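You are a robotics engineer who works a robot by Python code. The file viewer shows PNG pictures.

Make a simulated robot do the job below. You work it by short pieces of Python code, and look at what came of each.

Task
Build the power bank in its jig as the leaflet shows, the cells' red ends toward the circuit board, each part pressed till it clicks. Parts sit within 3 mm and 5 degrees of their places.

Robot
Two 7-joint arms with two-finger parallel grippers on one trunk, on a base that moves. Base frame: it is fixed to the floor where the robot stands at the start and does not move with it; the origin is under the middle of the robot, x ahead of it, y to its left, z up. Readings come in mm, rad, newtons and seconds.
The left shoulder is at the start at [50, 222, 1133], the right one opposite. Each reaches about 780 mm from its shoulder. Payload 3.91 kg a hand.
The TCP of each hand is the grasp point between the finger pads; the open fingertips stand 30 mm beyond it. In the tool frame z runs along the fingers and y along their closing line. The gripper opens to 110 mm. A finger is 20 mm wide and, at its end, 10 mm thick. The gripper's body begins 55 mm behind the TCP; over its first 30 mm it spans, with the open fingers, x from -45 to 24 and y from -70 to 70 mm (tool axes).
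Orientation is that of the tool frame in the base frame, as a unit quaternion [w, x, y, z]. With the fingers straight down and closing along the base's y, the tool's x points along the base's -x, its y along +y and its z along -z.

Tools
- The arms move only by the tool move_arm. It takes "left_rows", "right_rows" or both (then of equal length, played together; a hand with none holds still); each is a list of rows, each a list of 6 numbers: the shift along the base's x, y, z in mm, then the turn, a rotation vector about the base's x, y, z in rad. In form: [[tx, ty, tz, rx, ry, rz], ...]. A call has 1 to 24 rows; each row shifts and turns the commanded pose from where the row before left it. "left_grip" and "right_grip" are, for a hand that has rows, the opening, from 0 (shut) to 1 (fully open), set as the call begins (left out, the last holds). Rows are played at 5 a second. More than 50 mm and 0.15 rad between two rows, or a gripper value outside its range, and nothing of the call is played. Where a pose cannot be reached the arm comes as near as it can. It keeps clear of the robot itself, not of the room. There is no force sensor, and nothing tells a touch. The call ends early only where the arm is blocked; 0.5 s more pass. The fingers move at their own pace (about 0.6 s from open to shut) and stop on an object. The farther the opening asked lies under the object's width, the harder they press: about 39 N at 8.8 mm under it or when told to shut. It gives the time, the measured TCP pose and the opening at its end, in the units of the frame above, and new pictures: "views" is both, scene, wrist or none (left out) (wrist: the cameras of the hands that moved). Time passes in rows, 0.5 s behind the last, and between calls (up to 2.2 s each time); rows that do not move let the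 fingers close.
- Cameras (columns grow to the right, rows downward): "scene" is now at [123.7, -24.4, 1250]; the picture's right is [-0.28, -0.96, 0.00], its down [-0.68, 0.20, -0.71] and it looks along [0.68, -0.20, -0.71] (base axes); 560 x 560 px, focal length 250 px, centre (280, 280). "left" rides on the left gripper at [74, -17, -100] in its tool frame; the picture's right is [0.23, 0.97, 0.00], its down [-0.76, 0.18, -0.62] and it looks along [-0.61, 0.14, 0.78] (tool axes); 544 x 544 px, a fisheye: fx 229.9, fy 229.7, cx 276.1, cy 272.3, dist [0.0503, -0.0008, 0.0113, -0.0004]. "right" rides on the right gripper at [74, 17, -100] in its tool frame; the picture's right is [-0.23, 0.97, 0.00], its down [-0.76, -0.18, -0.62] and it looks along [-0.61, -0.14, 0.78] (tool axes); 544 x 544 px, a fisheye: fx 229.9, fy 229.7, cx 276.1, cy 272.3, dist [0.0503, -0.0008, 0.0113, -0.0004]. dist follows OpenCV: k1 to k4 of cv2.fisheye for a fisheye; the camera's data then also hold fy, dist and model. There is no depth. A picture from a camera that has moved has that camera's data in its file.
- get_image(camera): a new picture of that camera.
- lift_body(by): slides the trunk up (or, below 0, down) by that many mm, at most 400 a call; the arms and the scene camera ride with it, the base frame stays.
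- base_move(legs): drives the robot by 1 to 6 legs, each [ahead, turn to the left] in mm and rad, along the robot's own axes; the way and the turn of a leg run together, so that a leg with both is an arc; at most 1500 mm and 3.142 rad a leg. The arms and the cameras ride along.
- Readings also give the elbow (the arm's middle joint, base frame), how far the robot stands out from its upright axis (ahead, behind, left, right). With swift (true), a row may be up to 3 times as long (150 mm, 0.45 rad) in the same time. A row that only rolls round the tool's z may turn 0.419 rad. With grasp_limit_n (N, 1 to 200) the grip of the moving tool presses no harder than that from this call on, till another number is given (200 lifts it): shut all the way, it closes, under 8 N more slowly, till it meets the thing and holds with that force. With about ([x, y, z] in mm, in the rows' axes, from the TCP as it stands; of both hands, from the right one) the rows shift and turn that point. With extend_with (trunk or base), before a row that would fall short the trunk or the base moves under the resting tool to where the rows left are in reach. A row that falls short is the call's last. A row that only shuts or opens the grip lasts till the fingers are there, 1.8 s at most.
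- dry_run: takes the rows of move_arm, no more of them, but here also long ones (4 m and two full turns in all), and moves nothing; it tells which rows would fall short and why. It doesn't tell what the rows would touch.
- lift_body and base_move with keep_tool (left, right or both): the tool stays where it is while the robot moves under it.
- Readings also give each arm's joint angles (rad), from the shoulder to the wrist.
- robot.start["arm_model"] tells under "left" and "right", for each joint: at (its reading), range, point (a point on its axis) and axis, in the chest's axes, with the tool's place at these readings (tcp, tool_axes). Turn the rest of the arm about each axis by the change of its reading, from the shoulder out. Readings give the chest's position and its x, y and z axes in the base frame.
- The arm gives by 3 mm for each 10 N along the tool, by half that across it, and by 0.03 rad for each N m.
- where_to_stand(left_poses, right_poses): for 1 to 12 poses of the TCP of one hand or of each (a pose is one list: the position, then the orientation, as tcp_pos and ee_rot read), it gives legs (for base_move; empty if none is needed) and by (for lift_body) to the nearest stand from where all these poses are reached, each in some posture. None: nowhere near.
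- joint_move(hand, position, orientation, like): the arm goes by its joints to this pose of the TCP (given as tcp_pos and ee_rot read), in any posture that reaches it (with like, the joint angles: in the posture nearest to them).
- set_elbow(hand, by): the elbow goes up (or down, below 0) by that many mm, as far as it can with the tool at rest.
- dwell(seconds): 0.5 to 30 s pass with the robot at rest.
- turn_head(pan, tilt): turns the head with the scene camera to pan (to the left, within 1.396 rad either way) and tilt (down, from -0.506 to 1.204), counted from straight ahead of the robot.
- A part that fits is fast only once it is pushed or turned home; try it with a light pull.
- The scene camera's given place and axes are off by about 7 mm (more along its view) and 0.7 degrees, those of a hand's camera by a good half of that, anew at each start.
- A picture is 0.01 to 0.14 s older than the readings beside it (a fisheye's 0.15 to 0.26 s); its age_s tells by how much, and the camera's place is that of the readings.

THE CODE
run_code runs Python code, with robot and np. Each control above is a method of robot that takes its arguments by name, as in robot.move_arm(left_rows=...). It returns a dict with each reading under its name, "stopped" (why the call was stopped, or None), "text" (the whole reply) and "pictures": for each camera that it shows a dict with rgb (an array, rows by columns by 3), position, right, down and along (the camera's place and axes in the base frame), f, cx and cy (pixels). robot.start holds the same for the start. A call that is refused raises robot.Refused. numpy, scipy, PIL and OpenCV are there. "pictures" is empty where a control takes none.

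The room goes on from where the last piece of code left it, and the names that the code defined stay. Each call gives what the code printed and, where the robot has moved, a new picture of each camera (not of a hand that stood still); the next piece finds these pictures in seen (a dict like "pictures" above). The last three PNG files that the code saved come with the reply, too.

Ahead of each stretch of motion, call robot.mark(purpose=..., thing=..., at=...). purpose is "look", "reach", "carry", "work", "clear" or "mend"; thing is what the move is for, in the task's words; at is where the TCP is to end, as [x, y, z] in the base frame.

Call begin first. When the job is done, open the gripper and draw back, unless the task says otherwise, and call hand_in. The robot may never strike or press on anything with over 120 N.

Request:
begin()

```text
The code runs in /workdir/runs/start0.
time_s: 0.0
left_tcp_pos: [469.3, 80.5, 1057.7]
left_ee_rot: [0.001, -0.001, 1.0, -0.001]
left_grip_width: 109.9
left_joint angles: [1.803, 0.415, -1.522, 1.496, -1.368, 1.726, -2.04]
left_elbow: [325.3, 323.8, 1196.4]
right_tcp_pos: [311.9, -304.4, 1050.8]
right_ee_rot: [0.0, 0.001, 1.0, 0.0]
right_grip_width: 109.9
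right_joint angles: [-0.147, 2.025, 0.37, 2.225, -1.091, 1.452, -2.396]
right_elbow: [86.0, -487.3, 1263.8]
trunk travel left (down, up): [-375.0, 107.0]
robot x, y, heading: [-0.2, -1.6, 0.001]
stands out: [514.0, 293.0, 386.0, 560.0]
chest position: [0.6, -0.1, 1132.6]
chest axes: [[1.0, 0.0, 0.0], [0.0, 1.0, 0.0], [0.0, 0.0, 1.0]]
head pan, tilt: [-0.283, 0.782]
at 0 s; pictures: scene, right, left
```

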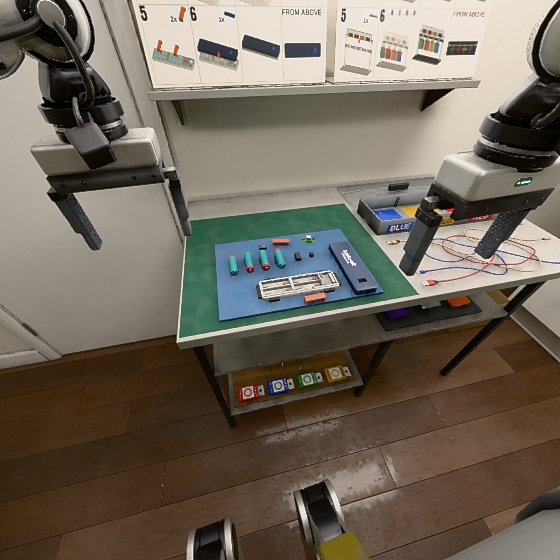

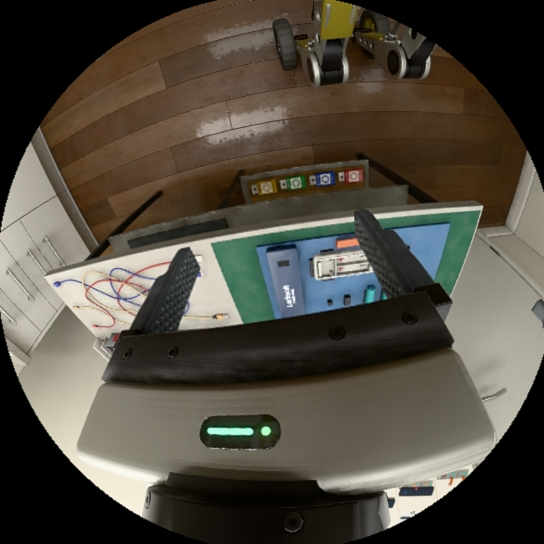

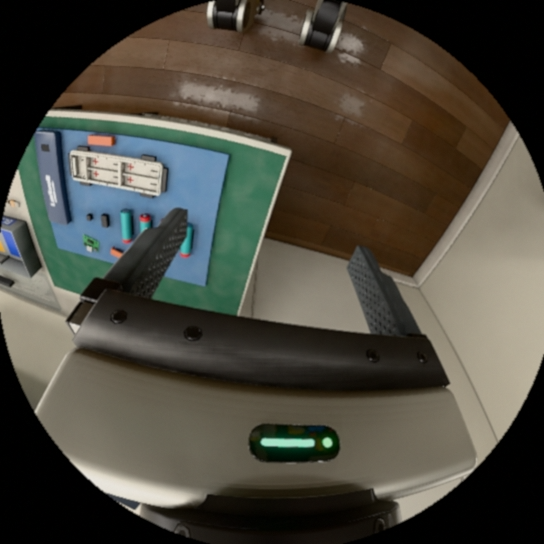

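```python
import PIL.Image as I, numpy as np, cv2
print(robot.start.keys())
P=robot.start['pictures']
for k,v in P.items(): print(k,{a:b for a,b in v.items() if a!='rgb'})
def crop(p,box,s,name,grid=None):
    rgb=p['rgb'] if isinstance(p,dict) else p
    im=I.fromarray(np.array(rgb,dtype=np.uint8)).crop(box)
    im=im.resize((int(im.width*s),int(im.height*s)),I.BICUBIC); im.save(name); return im
crop(P['scene'],(200,210,400,330),6,'a.png')
crop(P['scene'],(130,0,340,100),5,'b.png')
print(robot.start['arm_model'])
```

```text
dict_keys(['stopped', 'text', 'time_s', 'left_tcp_pos', 'left_ee_rot', 'left_grip_width', 'left_joint angles', 'left_elbow', 'right_tcp_pos', 'right_ee_rot', 'right_grip_width', 'right_joint angles', 'right_elbow', 'trunk travel left (down, up)', 'robot x, y, heading', 'stands out', 'chest position', 'chest axes', 'head pan, tilt', 'pictures', 'arm_model'])
scene {'position': array([ 123.7,  -24.4, 1250. ]), 'right': array([-0.2796, -0.9601,  0.    ]), 'down': array([-0.6771,  0.1972, -0.709 ]), 'along': array([ 0.6807, -0.1982, -0.7052]), 'f': 250.3, 'cx': 280.0, 'cy': 280.0, 'age_s': 0.045}
right {'position': array([ 239.2, -288.4, 1152.3]), 'right': array([ 2.287e-01,  9.735e-01, -7.000e-04]), 'down': array([ 0.7617, -0.1785,  0.6229]), 'along': array([ 0.6062, -0.143 , -0.7824]), 'f': 229.9, 'cx': 276.1, 'cy': 272.3, 'fy': 229.7, 'dist': array([ 0.0503, -0.0008,  0.0113, -0.0004]), 'model': 'fisheye', 'age_s': 0.183}
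left {'position': array([ 394. ,   63.6, 1158.3]), 'right': array([-2.268e-01,  9.739e-01,  3.000e-04]), 'down': array([0.7614, 0.1772, 0.6236]), 'along': array([ 0.6074,  0.1418, -0.7817]), 'f': 229.9, 'cx': 276.1, 'cy': 272.3, 'fy': 229.7, 'dist': array([ 0.0503, -0.0008,  0.0113, -0.0004]), 'model': 'fisheye', 'age_s': 0.201}
{'left': {'at': [1.80362, 0.41574, -1.52245, 1.49575, -1.36781, 1.72648, -2.04046], 'range': [[-1.15192, 2.96706], [-0.40143, 2.56563], [-2.56563, 2.56563], [0.03491, 2.51327], [-2.86234, 2.86234], [-2.00713, 2.00713], [-3.00197, 3.00197]], 'point': [[50.0, 157.8, 0.0], [50.0, 222.2, 0.0], [129.5, 258.3, 18.8], [322.5, 324.2, 65.6], [380.9, 252.4, 84.0], [468.4, 79.9, 114.4], [468.5, 79.9, 59.4]], 'axis': [[0.0, -1.0, 0.0], [-0.2308, 0.0, 0.973], [-0.8901, -0.4039, -0.2111], [0.2495, -0.0442, -0.9674], [-0.447, 0.8809, -0.1556], [0.8917, 0.4527, 0.0008], [-0.001, 0.0001, 1.0]], 'slides': [False, False, False, False, False, False, False], 'tcp': [468.6, 79.9, -75.6], 'tool_axes': [[-1.0, -0.0001, -0.001], [-0.0001, 1.0, -0.0001], [0.001, -0.0001, -1.0]]}, 'right': {'at': [-0.14643, 2.02528, 0.37053, 2.22617, -1.0917, 1.45281, -2.39599], 'range': [[-1.15192, 2.96706], [-0.40143, 2.56563], [-2.56563, 2.56563], [0.03491, 2.51327], [-2.86234, 2.86234], [-2.00713, 2.00713], [-3.00197, 3.00197]], 'point': [[50.0, -157.8, 0.0], [50.0, -222.2, 0.0], [55.7, -302.5, 38.8], [88.5, -486.4, 133.0], [168.5, -436.7, 131.3], [311.4, -304.8, 108.4], [311.5, -304.7, 53.4]], 'axis': [[0.0, -1.0, 0.0], [-0.9893, 0.0, 0.1459], [0.064, -0.8985, 0.4344], [-0.2361, 0.4092, 0.8813], [0.7297, 0.6736, -0.1173], [-0.6783, 0.7348, 0.0001], [0.0002, 0.0004, -1.0]], 'slides': [False, False, False, False, False, False, False], 'tcp': [311.5, -304.7, -81.6], 'tool_axes': [[-1.0,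 0.0002, -0.0002], [0.0002, 1.0, 0.0004], [0.0002, 0.0004, -1.0]]}}
at 0 s; pictures: a.png, b.png
```

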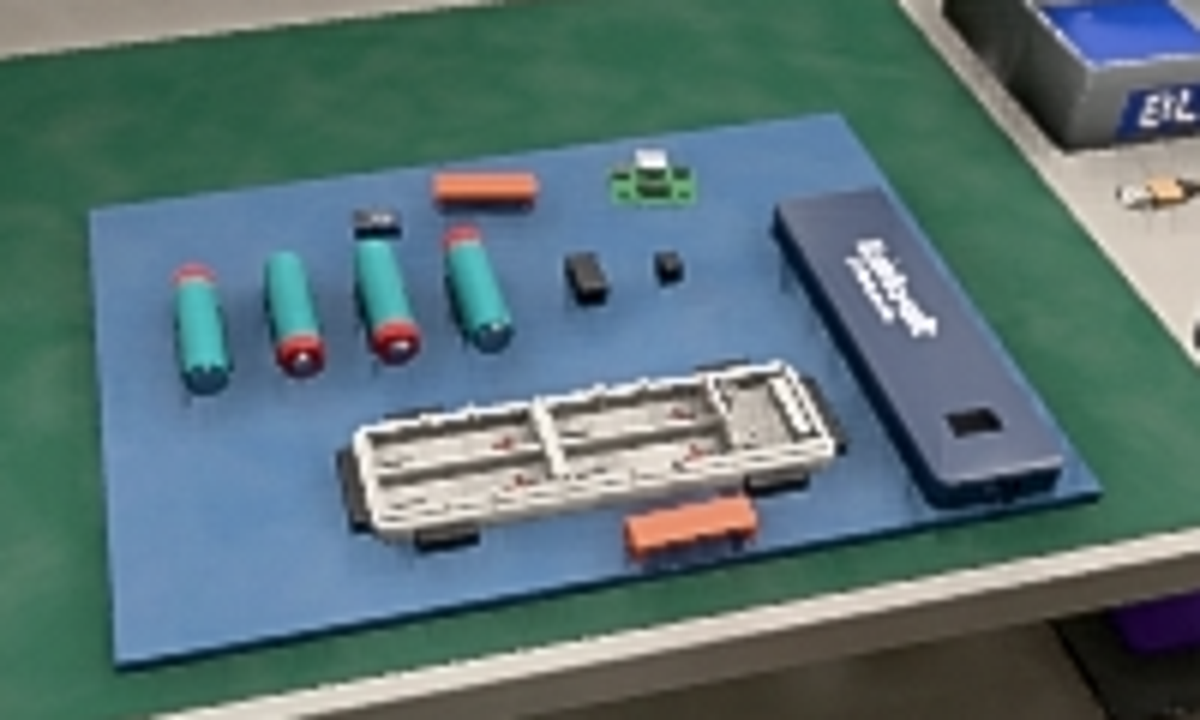

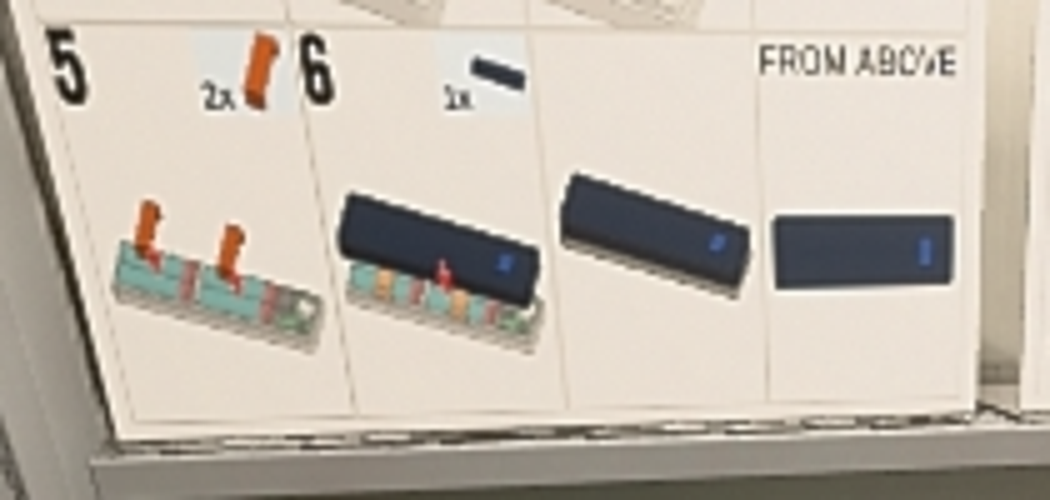

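```python
robot.mark(purpose="look",thing="leaflet",at=[311.9,-304.4,1050.8])
r=robot.turn_head(pan=-0.17,tilt=-0.02)
print(r['text'])
p_leaf=r['pictures']['scene']
crop(p_leaf,(0,0,560,560),2,'a.png')
```

```text
time_s: 1.5
left_tcp_pos: [469.3, 80.5, 1057.7]
left_ee_rot: [0.001, -0.001, 1.0, -0.001]
left_grip_width: 109.9
left_joint angles: [1.803, 0.415, -1.522, 1.496, -1.368, 1.726, -2.04]
left_elbow: [325.3, 323.8, 1196.4]
right_tcp_pos: [311.9, -304.4, 1050.8]
right_ee_rot: [0.0, 0.001, 1.0, 0.0]
right_grip_width: 109.9
right_joint angles: [-0.147, 2.025, 0.37, 2.225, -1.091, 1.452, -2.396]
right_elbow: [86.0, -487.3, 1263.8]
trunk travel left (down, up): [-375.0, 107.0]
robot x, y, heading: [-0.2, -1.6, 0.001]
stands out: [514.0, 293.0, 386.0, 560.0]
chest position: [0.6, -0.1, 1132.6]
chest axes: [[1.0, 0.0, 0.0], [0.0, 1.0, 0.0], [0.0, 0.0, 1.0]]
head pan, tilt: [-0.169, -0.017]
at 2 s; pictures: scene, a.png
```

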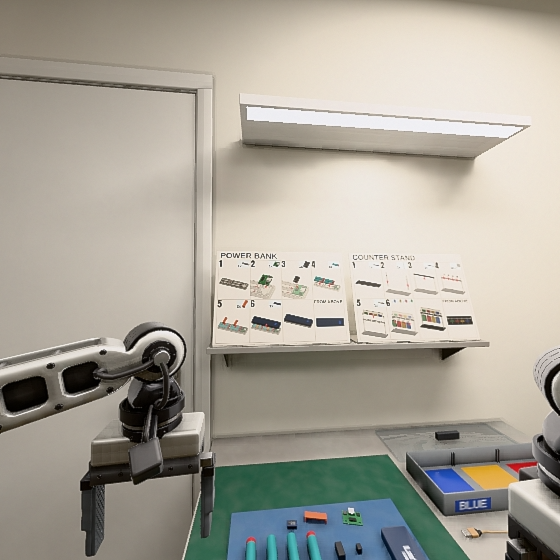

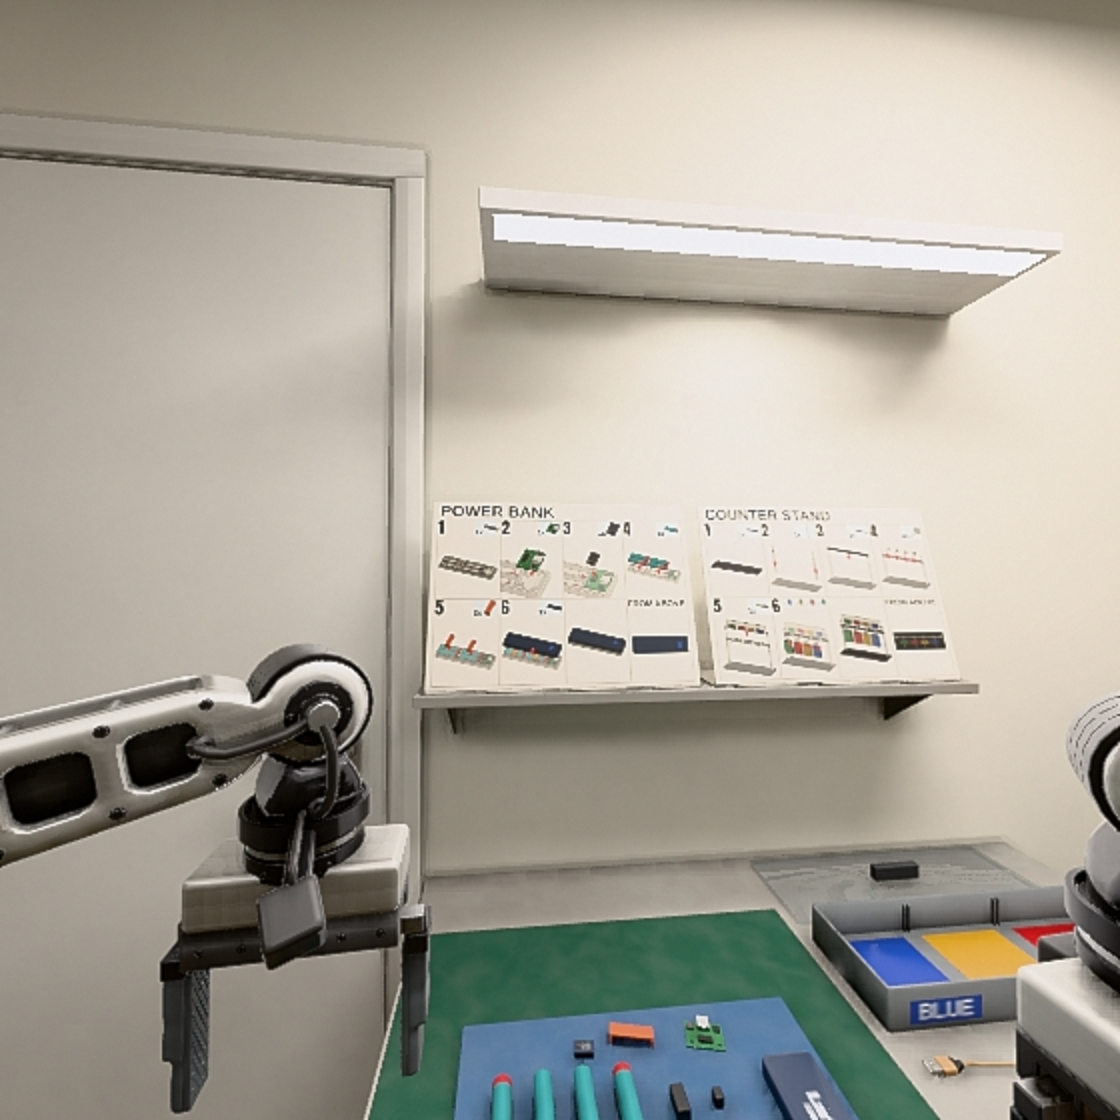

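```python
crop(p_leaf,(210,245,355,348),9,'a.png')
crop(p_leaf,(245,258,315,302),18,'b.png')
crop(p_leaf,(220,490,440,560),6,'c.png')
print({a:b for a,b in p_leaf.items() if a!='rgb'})
```

```text
{'position': array([ 136.3,  -16.5, 1328.2]), 'right': array([-0.1685, -0.9857,  0.    ]), 'down': array([ 0.0166, -0.0028, -0.9999]), 'along': array([ 0.9856, -0.1684,  0.0168]), 'f': 250.3, 'cx': 280.0, 'cy': 280.0, 'age_s': 0.04}
at 2 s; pictures: a.png, b.png, c.png
```

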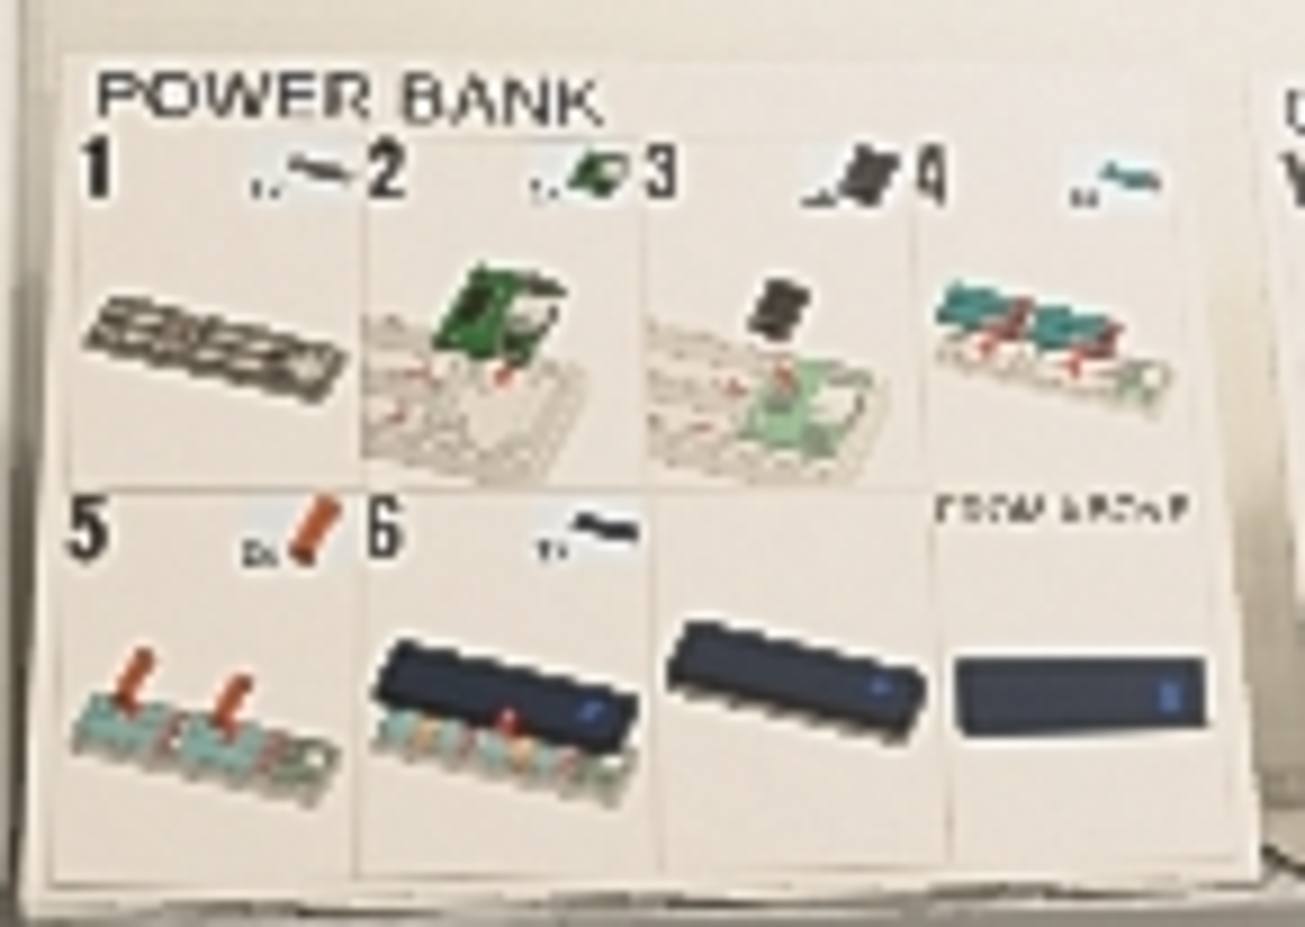

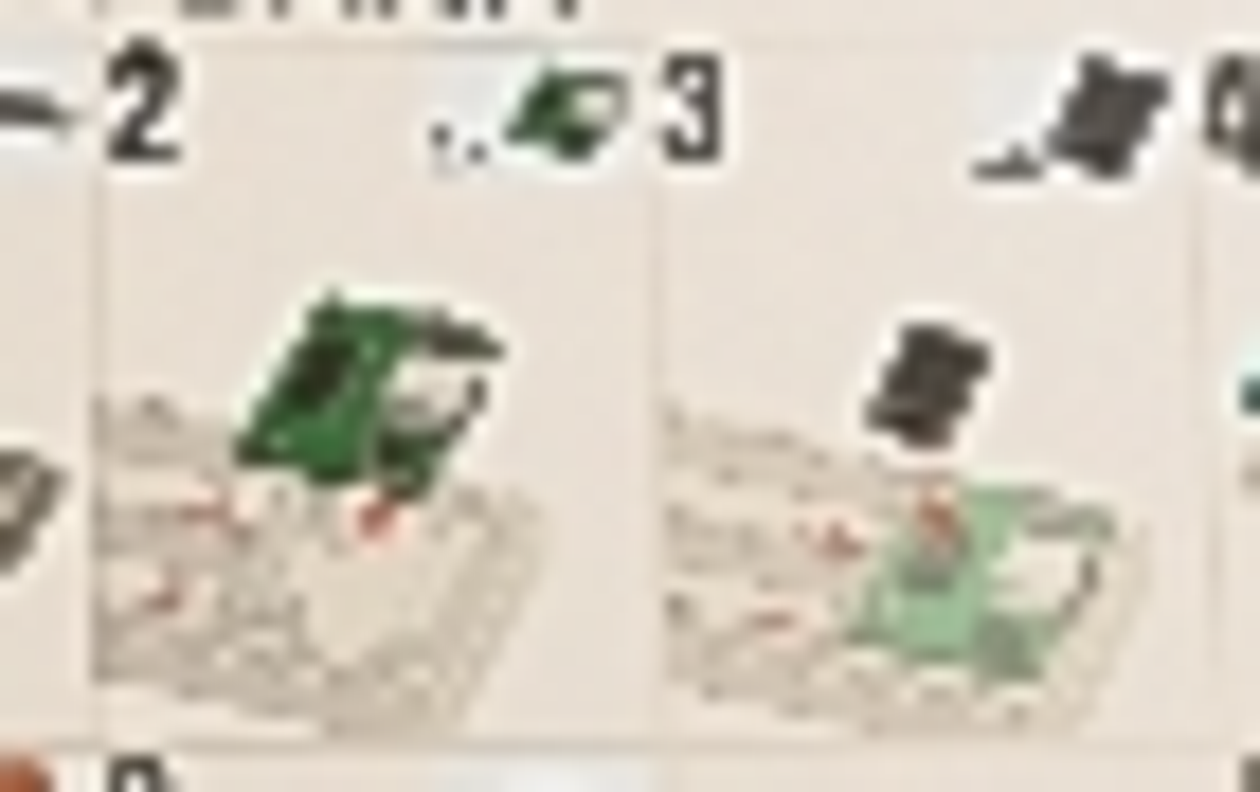

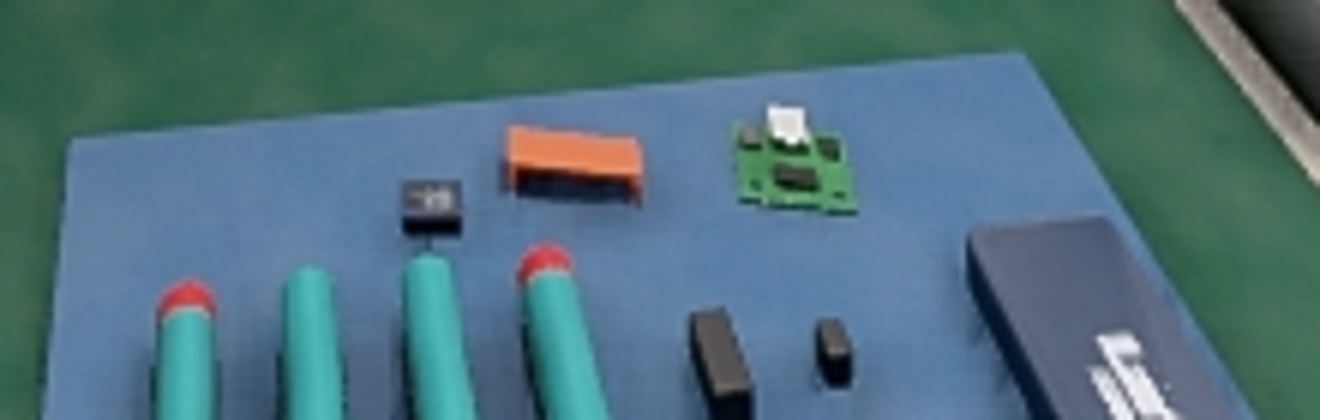

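```python
from scipy.spatial.transform import Rotation as R
from scipy.optimize import least_squares
import PIL.ImageDraw as D
def ray(p,uv):
    uv=np.atleast_2d(np.array(uv,float))
    if p.get('model')=='fisheye':
        x=(uv[:,0]-p['cx'])/p['f']; y=(uv[:,1]-p['cy'])/p['fy']
        td=np.hypot(x,y); th=td.copy(); k=p['dist']
        for _ in range(20):
            t2=th*th
            g=th*(1+k[0]*t2+k[1]*t2**2+k[2]*t2**3+k[3]*t2**4)-td
            dg=1+3*k[0]*t2+5*k[1]*t2**2+7*k[2]*t2**3+9*k[3]*t2**4
            th-=g/dg
        s=np.sin(th)/np.maximum(td,1e-9)
        c=np.stack([x*s,y*s,np.cos(th)],1)
    else:
        c=np.stack([(uv[:,0]-p['cx'])/p['f'],(uv[:,1]-p['cy'])/p['f'],np.ones(len(uv))],1)
    M=np.array([p['right'],p['down'],p['along']])
    d=c@M
    return d/np.linalg.norm(d,axis=1,keepdims=True)
def proj(p,X):
    X=np.atleast_2d(np.array(X,float))
    M=np.array([p['right'],p['down'],p['along']])
    c=(X-np.array(p['position']))@M.T
    if p.get('model')=='fisheye':
        r=np.hypot(c[:,0],c[:,1]); th=np.arctan2(r,c[:,2]); k=p['dist']; t2=th*th
        td=th*(1+k[0]*t2+k[1]*t2**2+k[2]*t2**3+k[3]*t2**4); s=td/np.maximum(r,1e-9)
        return np.stack([p['cx']+p['f']*c[:,0]*s,p['cy']+p['fy']*c[:,1]*s],1)
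    return np.stack([p['cx']+p['f']*c[:,0]/c[:,2],p['cy']+p['f']*c[:,1]/c[:,2]],1)
def onz(p,uv,z):
    d=ray(p,uv); o=np.array(p['position']); return o+d*((z-o[2])/d[:,2])[:,None]
def tri(obs):
    A=np.zeros((3,3)); b=np.zeros(3)
    for p,uv in obs:
        d=ray(p,uv)[0]; Q=np.eye(3)-np.outer(d,d); A+=Q; b+=Q@np.array(p['position'])
    X=np.linalg.solve(A,b)
    return X,[np.round(proj(p,X)[0]-uv,1) for p,uv in obs]
def zoom(p,box,s,name,step=10,pts=None,gamma=1.0):
    rgb=p['rgb'] if isinstance(p,dict) else p
    a=np.array(rgb,dtype=float)
    a=(255*(a/255)**gamma).clip(0,255).astype(np.uint8)
    im=I.fromarray(a).crop(box); im=im.resize((int(im.width*s),int(im.height*s)),I.BICUBIC)
    d=D.Draw(im)
    for u in range((box[0]//step+1)*step,box[2],step):
        x=(u-box[0]+.5)*s; d.line([x,0,x,8],fill=(255,255,0)); d.text((x-8,9),str(u),fill=(255,255,0))
    for v in range((box[1]//step+1)*step,box[3],step):
        y=(v-box[1]+.5)*s; d.line([0,y,8,y],fill=(255,255,0)); d.text((10,y-5),str(v),fill=(255,255,0))
    if pts is not None:
        for u,v in pts:
            x=(u-box[0]+.5)*s; y=(v-box[1]+.5)*s; d.ellipse([x-2,y-2,x+2,y+2],fill=(255,0,255))
    im.save(name); return im
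np.set_printoptions(precision=2,suppress=True,linewidth=150)
zoom(P['left'],(20,110,240,300),5,'a.png')
zoom(P['right'],(245,205,465,330),5,'b.png')
```

```text
at 2 s; pictures: a.png, b.png
```

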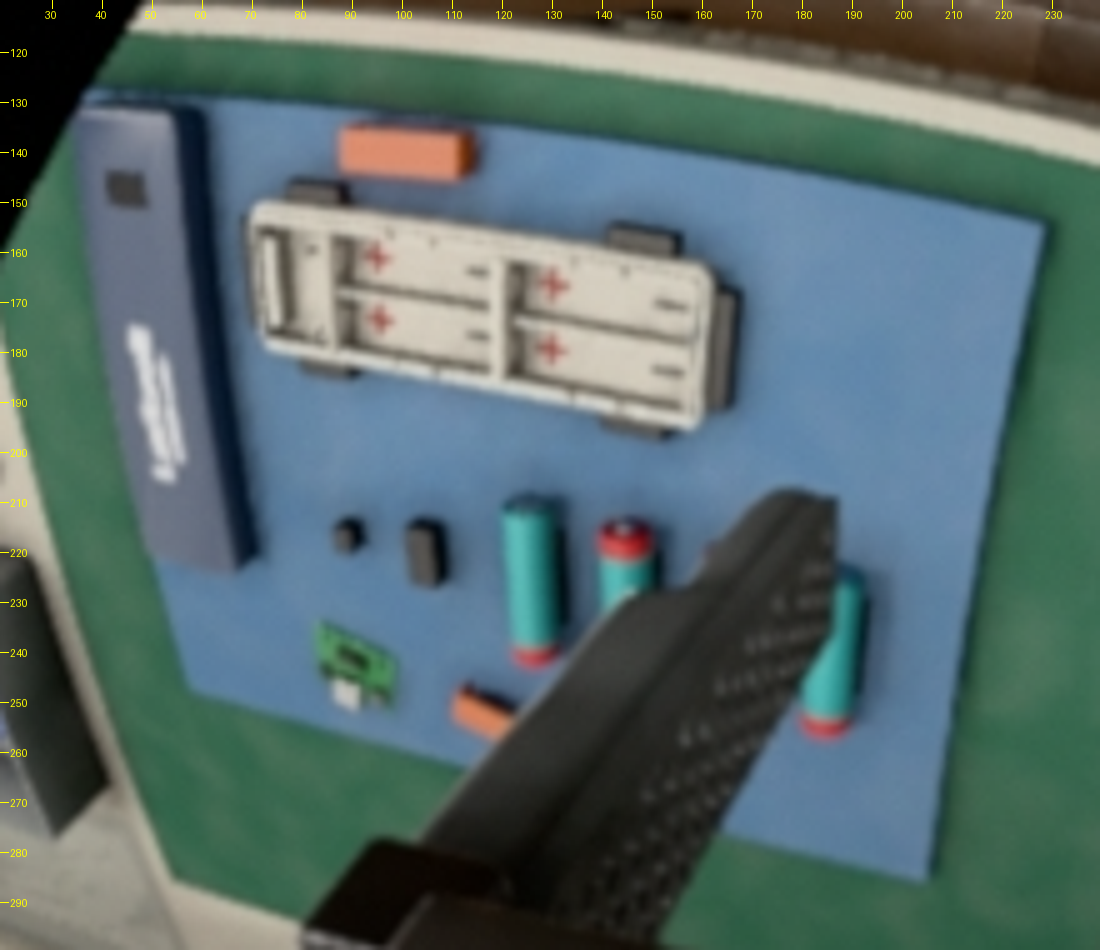

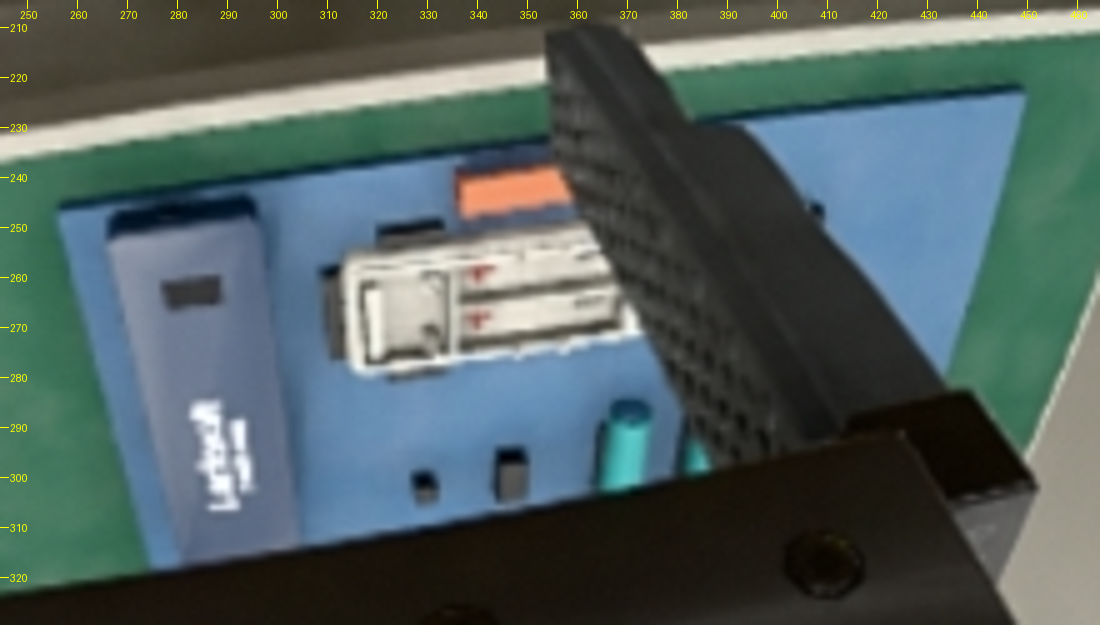

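```python
S=P['scene'];L=P['left'];Rr=P['right']
def sc(x,y): return (200+x/6-.5,210+y/6-.5)
def lc(x,y): return (20+x/5-.5,110+y/5-.5)
def rc(x,y): return (245+x/5-.5,205+y/5-.5)
print('NL',tri([(S,sc(115,663)),(L,lc(1047,226)),(Rr,rc(1025,93))]))
print('NR',tri([(S,sc(1101,490)),(Rr,rc(60,211))]))
print('FL',tri([(S,sc(89,211)),(L,lc(930,881)),(p_leaf,(220+72/6-.5,490+140/6-.5))]))
print('FR',tri([(S,sc(838,113)),(L,lc(188,689)),(p_leaf,(220+1020/6-.5,490+52/6-.5))]))
print('win',tri([(S,sc(975,422)),(L,lc(126,189)),(Rr,rc(192,292))]))
print('small',tri([(S,sc(668,260)),(L,lc(345,540)),(Rr,rc(425,492))]))
print('big',tri([(S,sc(585,270)),(L,lc(425,556)),(Rr,rc(511,482))]))
print('leaf',tri([(S,(130+120/5,440/5)),(p_leaf,(210+22/9,245+918/9))]))
print('leaf',tri([(S,(130+975/5,420/5)),(p_leaf,(210+1258/9,245+885/9))]))
for uv in [(177,343),(185,205),(420,300),(560,270)]: print(onz(S,uv,850))
```

```text
NL (array([469.18,   9.34, 802.97]), [array([2. , 1.3]), array([0.5, 1.7]), array([1.5, 0.5])])
NR (array([ 439.5 , -370.32,  813.74]), [array([0.2, 0.4]), array([0.2, 0.5])])
FL (array([712.69,  -5.65, 826.8 ]), [array([-0.1,  1.1]), array([ 0. , -1.5]), array([ 0.1, -3.6])])
FR (array([ 696.83, -378.58,  819.62]), [array([-0.2,  1.6]), array([-0.2, -0.9]), array([-0.9, -3.5])])
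win (array([ 473.74, -330.57,  827.77]), [array([0.2, 1. ]), array([-0.7,  0.9]), array([0.5, 0.3])])
small (array([ 609.82, -256.26,  818.91]), [array([1. , 1.7]), array([0.1, 0.8]), array([1. , 1.6])])
big (array([ 613.16, -218.09,  818.46]), [array([1.2, 1.9]), array([-0.1,  1.3]), array([1.2, 1.3])])
leaf (array([ 791.6 ,   43.54, 1169.55]), [array([-0.7,  0.1]), array([ 0.5, -0. ])])
leaf (array([ 795.25, -327.52, 1163.14]), [array([-0.3,  0. ]), array([ 0.2, -0. ])])
[[406.77  87.19 850.  ]]
[[927.11  62.55 850.  ]]
[[ 370.58 -402.14  850.  ]]
[[ 357.11 -780.88  850.  ]]
at 2 s; pictures: none, as the robot has not moved
```

```python
print('wheel',tri([(S,(312,487)),(Rr,(327,80))]))
print('shelf',tri([(S,(232,412)),(Rr,(368,160))]))
print('table corner',tri([(S,(177,343)),(L,(291,150)),(Rr,(481,207))]))
def quat(yaw,tilt=None):
    Rm=R.from_euler('z',yaw)*R.from_quat([0,1,0,0])
    q=Rm.as_quat(); return [q[3],q[0],q[1],q[2]]
poses=[[680,-270,850]+quat(0),[680,-270,850]+quat(-1.57),[515,-200,850]+quat(-1.57),[620,-50,850]+quat(0),[620,-100,850]+quat(-3.1),[460,-220,850]+quat(0),[690,-180,900]+quat(0)]
r=robot.where_to_stand(right_poses=poses); print(r['text'])
```

```text
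wheel (array([ 173.25, -126.34,  432.44]), [array([1.4, 1.8]), array([1. , 1.4])])
shelf (array([502.1 ,  65.21, 150.44]), [array([0.7, 1.4]), array([0.6, 1.2])])
table corner (array([446.25,  99.4 , 790.58]), [array([2.2, 0.5]), array([0.1, 2.7]), array([ 1.6, -1.1])])
legs: [[150.0, 0.0], [0.0, 0.262]]
by: 0.0
at 2 s; pictures: scene
```

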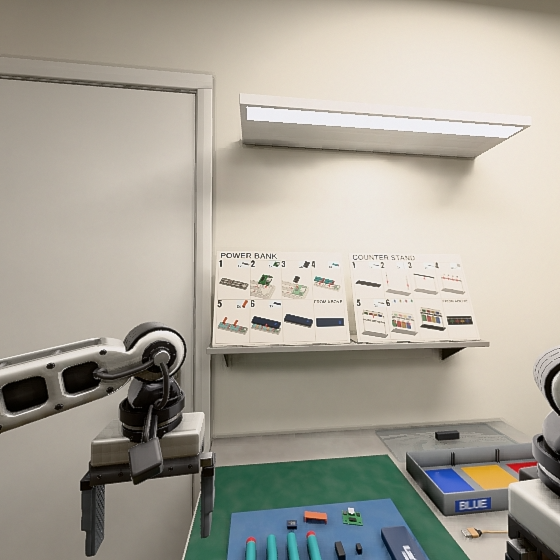

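```python
zoom(Rr,(190,0,460,240),4,'a.png',step=20)
print(onz(Rr,(288,70),90),onz(Rr,(327,83),430))
for uv in [(243,177),(368,160)]: print(onz(Rr,uv,150))
print(onz(S,(232,412),150),onz(S,(362,383),150), onz(S,(215,378),500), onz(S,(370,343),500))
```

```text
[[  66.9  -199.88   90.  ]] [[ 177.28 -129.39  430.  ]]
[[ 464.17 -490.56  150.  ]]
[[496.41  62.82 150.  ]]
[[508.24  67.26 150.  ]] [[ 466.26 -500.59  150.  ]] [[496.26  73.54 500.  ]] [[ 471.47 -443.5   500.  ]]
at 2 s; pictures: a.png
```

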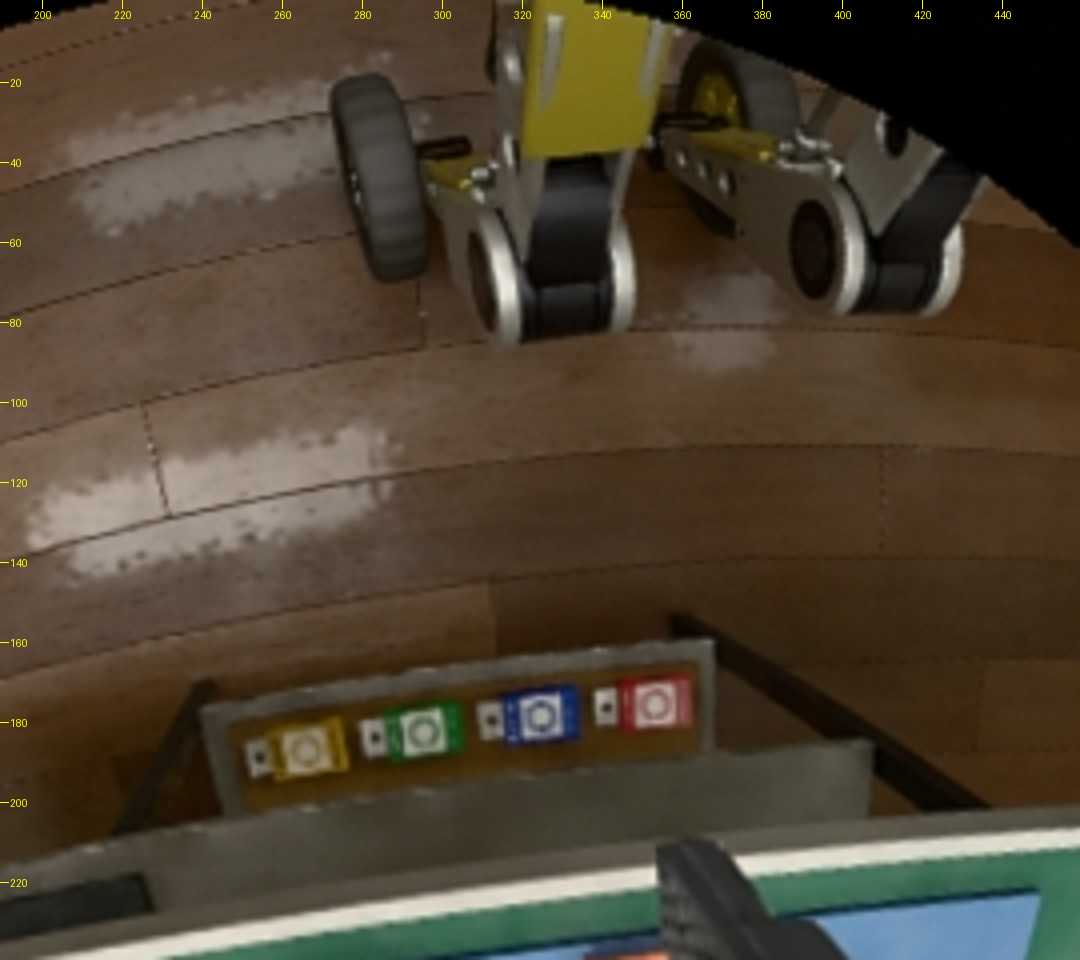

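```python
robot.mark(purpose="reach",thing="the power bank's parts at the bench",at=[492,-304,1051])
r=robot.base_move(legs=[[180,0]],keep_tool="left")
print(r['text'])
p_leaf2=r['pictures']['scene']
crop(p_leaf2,(170,230,380,380),6,'a.png')
```

```text
time_s: 5.6
left_tcp_pos: [470.6, 79.1, 1057.5]
left_ee_rot: [0.001, -0.002, 1.0, -0.001]
left_grip_width: 109.9
left_joint angles: [1.862, 0.569, -1.421, 2.206, -1.19, 1.665, -1.466]
left_elbow: [481.0, 364.6, 1209.8]
right_tcp_pos: [493.1, -304.5, 1050.6]
right_ee_rot: [0.0, 0.001, 1.0, 0.0]
right_grip_width: 109.9
right_joint angles: [-0.148, 2.025, 0.368, 2.229, -1.096, 1.45, -2.395]
right_elbow: [269.1, -487.3, 1270.0]
trunk travel left (down, up): [-376.0, 106.0]
robot x, y, heading: [180.5, 4.2, 0.001]
stands out: [366.0, 293.0, 427.0, 561.0]
chest position: [181.6, 0.4, 1134.7]
chest axes: [[1.0, 0.0, -0.0005], [0.0, 1.0, 0.0], [0.0005, 0.0, 1.0]]
head pan, tilt: [-0.169, -0.017]
at 6 s; pictures: scene, right, a.png
```

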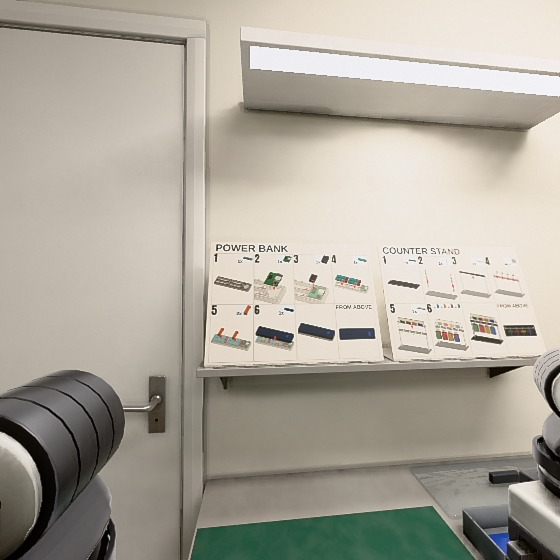

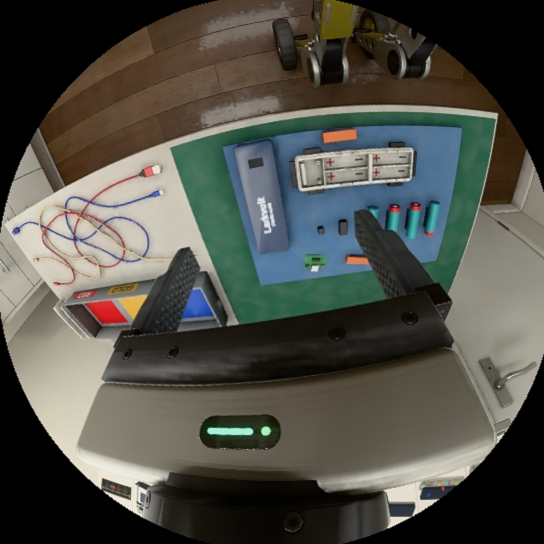

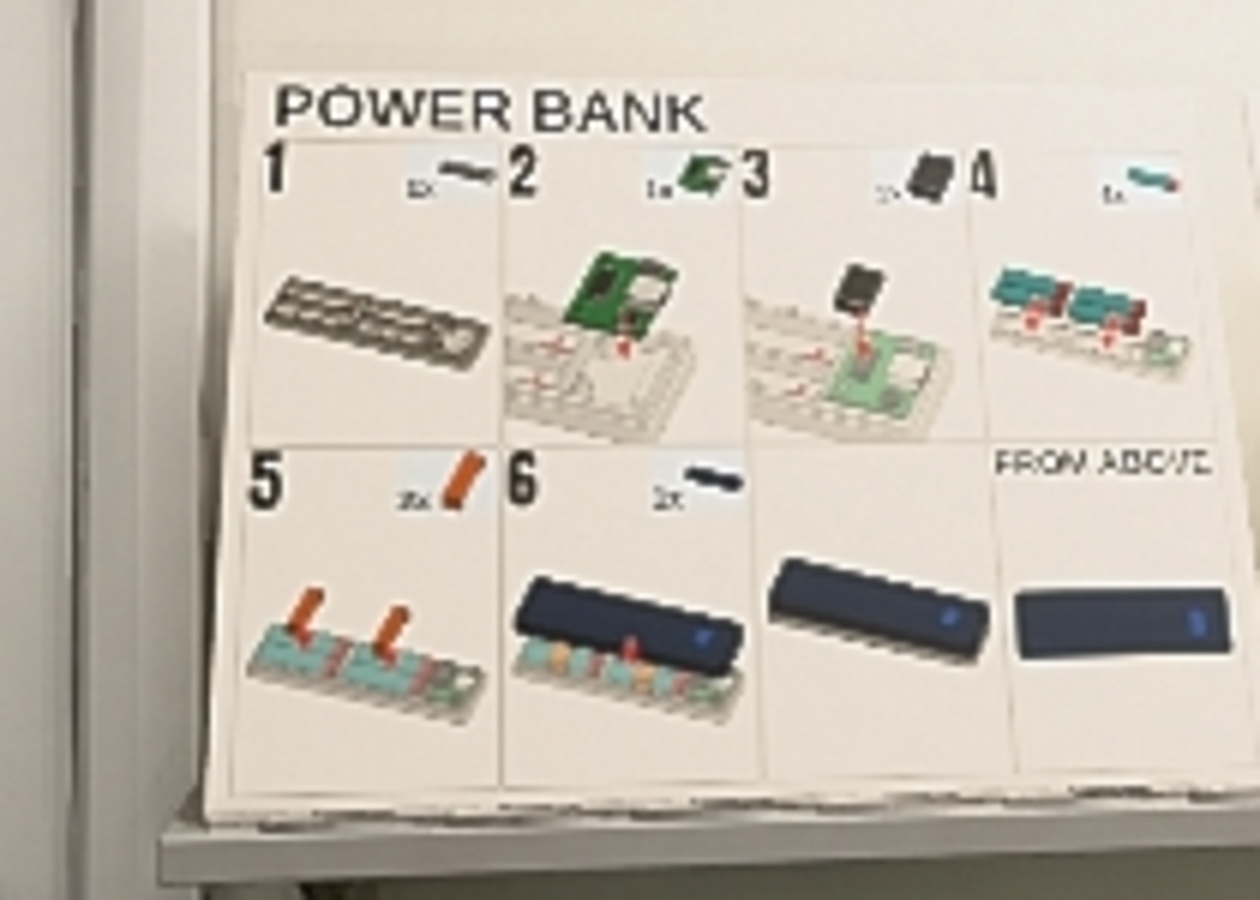

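```python
R1=seen['right']
X1,e=tri([(p_leaf,(210+365/9,245+135/9)),(p_leaf2,(170+507/6,230+143/6))]);print(X1,e)
def leafpt(uv):
    # plane through bottom edge and top
    a=np.array([791.6,43.5,1169.5]);b=np.array([795.2,-327.5,1163.1])
    return None
def cam(pan,tilt):
    al=np.array([np.cos(tilt)*np.cos(pan),np.cos(tilt)*np.sin(pan),-np.sin(tilt)])
    ri=np.array([np.sin(pan),-np.cos(pan),0]); dn=np.cross(al,ri)
    pos=np.array([181+40+90*np.cos(pan),95*np.sin(pan),1330-98*tilt])
    return dict(position=pos,right=ri,down=dn,along=al,f=250.3,cx=280,cy=280)
o=np.array(p_leaf2['position']);print(o)
def onx(p,uv,x):
    d=ray(p,uv)[0];return np.array(p['position'])+d*(x-p['position'][0])/d[0]
pts=[onx(p_leaf2,(170+507/6,230+143/6),850),onx(p_leaf2,(170+970/6,230+143/6),850),onx(p_leaf2,(170+505/6,230+445/6),825),onx(p_leaf2,(170+985/6,230+440/6),825),[469,9,812],[440,-370,812],[712,-5,812],[697,-378,812]]
for pan,tilt in [(-0.3,0.6),(-0.6,0.55),(-0.75,0.5),(-0.8,0.55)]:
    print(pan,tilt,proj(cam(pan,tilt),pts).round(0).tolist())
zoom(R1,(215,115,465,295),5,'a.png')
```

```text
[ 962.15  -59.77 1407.53] [array([0.1, 0.1]), array([-0.1, -0.1])]
[ 317.6  -16.5 1329.6]
-0.3 0.6 [[186.0, 7.0], [297.0, 14.0], [198.0, 95.0], [297.0, 97.0], [225.0, 477.0], [441.0, 420.0], [218.0, 352.0], [364.0, 322.0]]
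-0.6 0.55 [[40.0, 21.0], [175.0, 40.0], [73.0, 116.0], [189.0, 118.0], [168.0, 534.0], [370.0, 401.0], [145.0, 392.0], [295.0, 327.0]]
-0.75 0.5 [[-48.0, 36.0], [114.0, 61.0], [-4.0, 136.0], [134.0, 138.0], [130.0, 593.0], [339.0, 408.0], [99.0, 433.0], [261.0, 341.0]]
-0.8 0.55 [[-114.0, -4.0], [78.0, 30.0], [-50.0, 114.0], [107.0, 118.0], [127.0, 573.0], [327.0, 389.0], [88.0, 424.0], [250.0, 328.0]]
at 6 s; pictures: a.png
```

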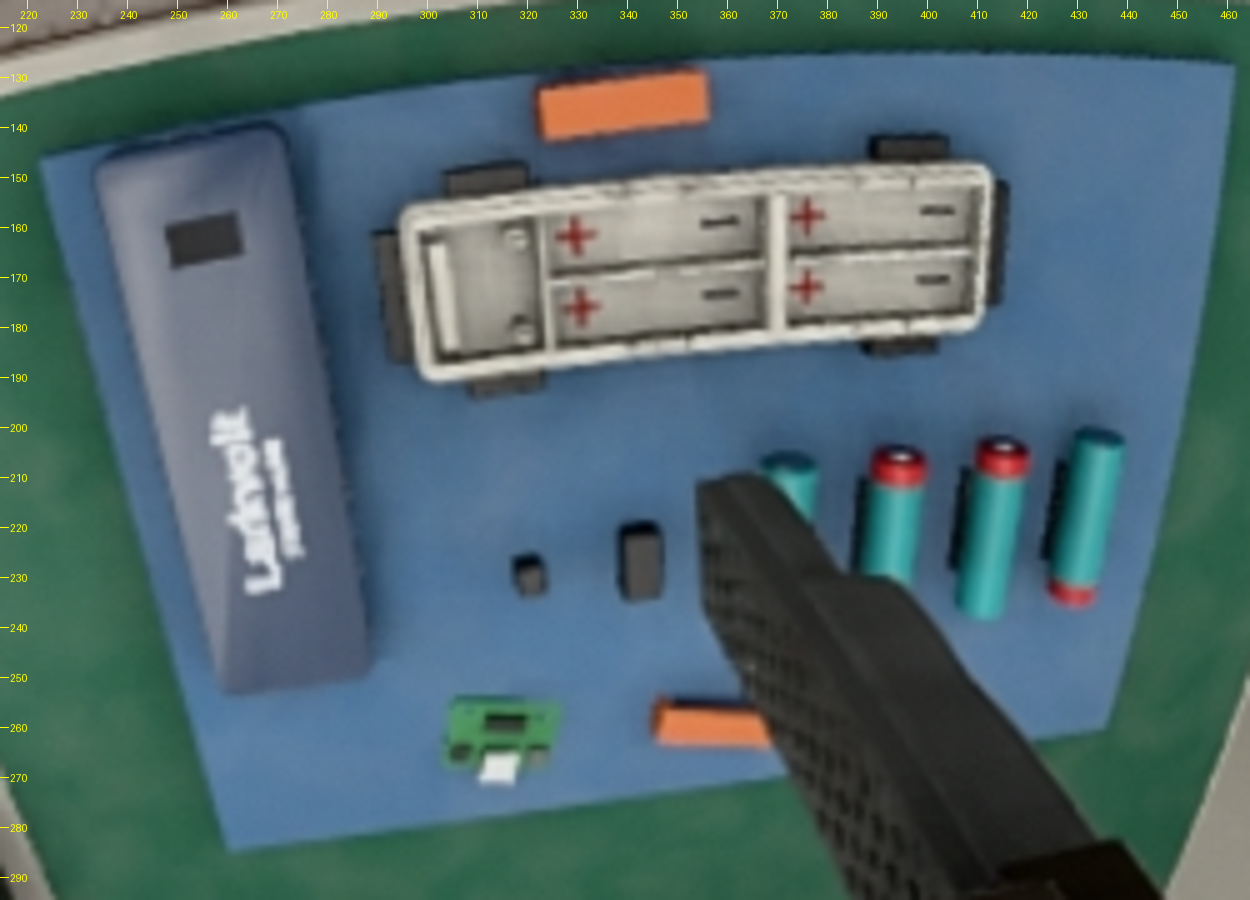

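```python
robot.mark(purpose="look",thing="leaflet and parts",at=[493,-304.5,1050.6])
r=robot.turn_head(pan=-0.62,tilt=0.55)
S2=r['pictures']['scene']
print({a:b for a,b in S2.items() if a!='rgb'})
zoom(S2,(0,10,230,190),6,'a.png',step=20)
zoom(S2,(130,310,400,550),5,'b.png',step=20)
```

```text
{'position': array([ 299.3,  -56.2, 1272.9]), 'right': array([-0.58, -0.81,  0.  ]), 'down': array([-0.43,  0.3 , -0.85]), 'along': array([ 0.69, -0.49, -0.52]), 'f': 250.3, 'cx': 280.0, 'cy': 280.0, 'age_s': 0.032}
at 7 s; pictures: scene, a.png, b.png
```

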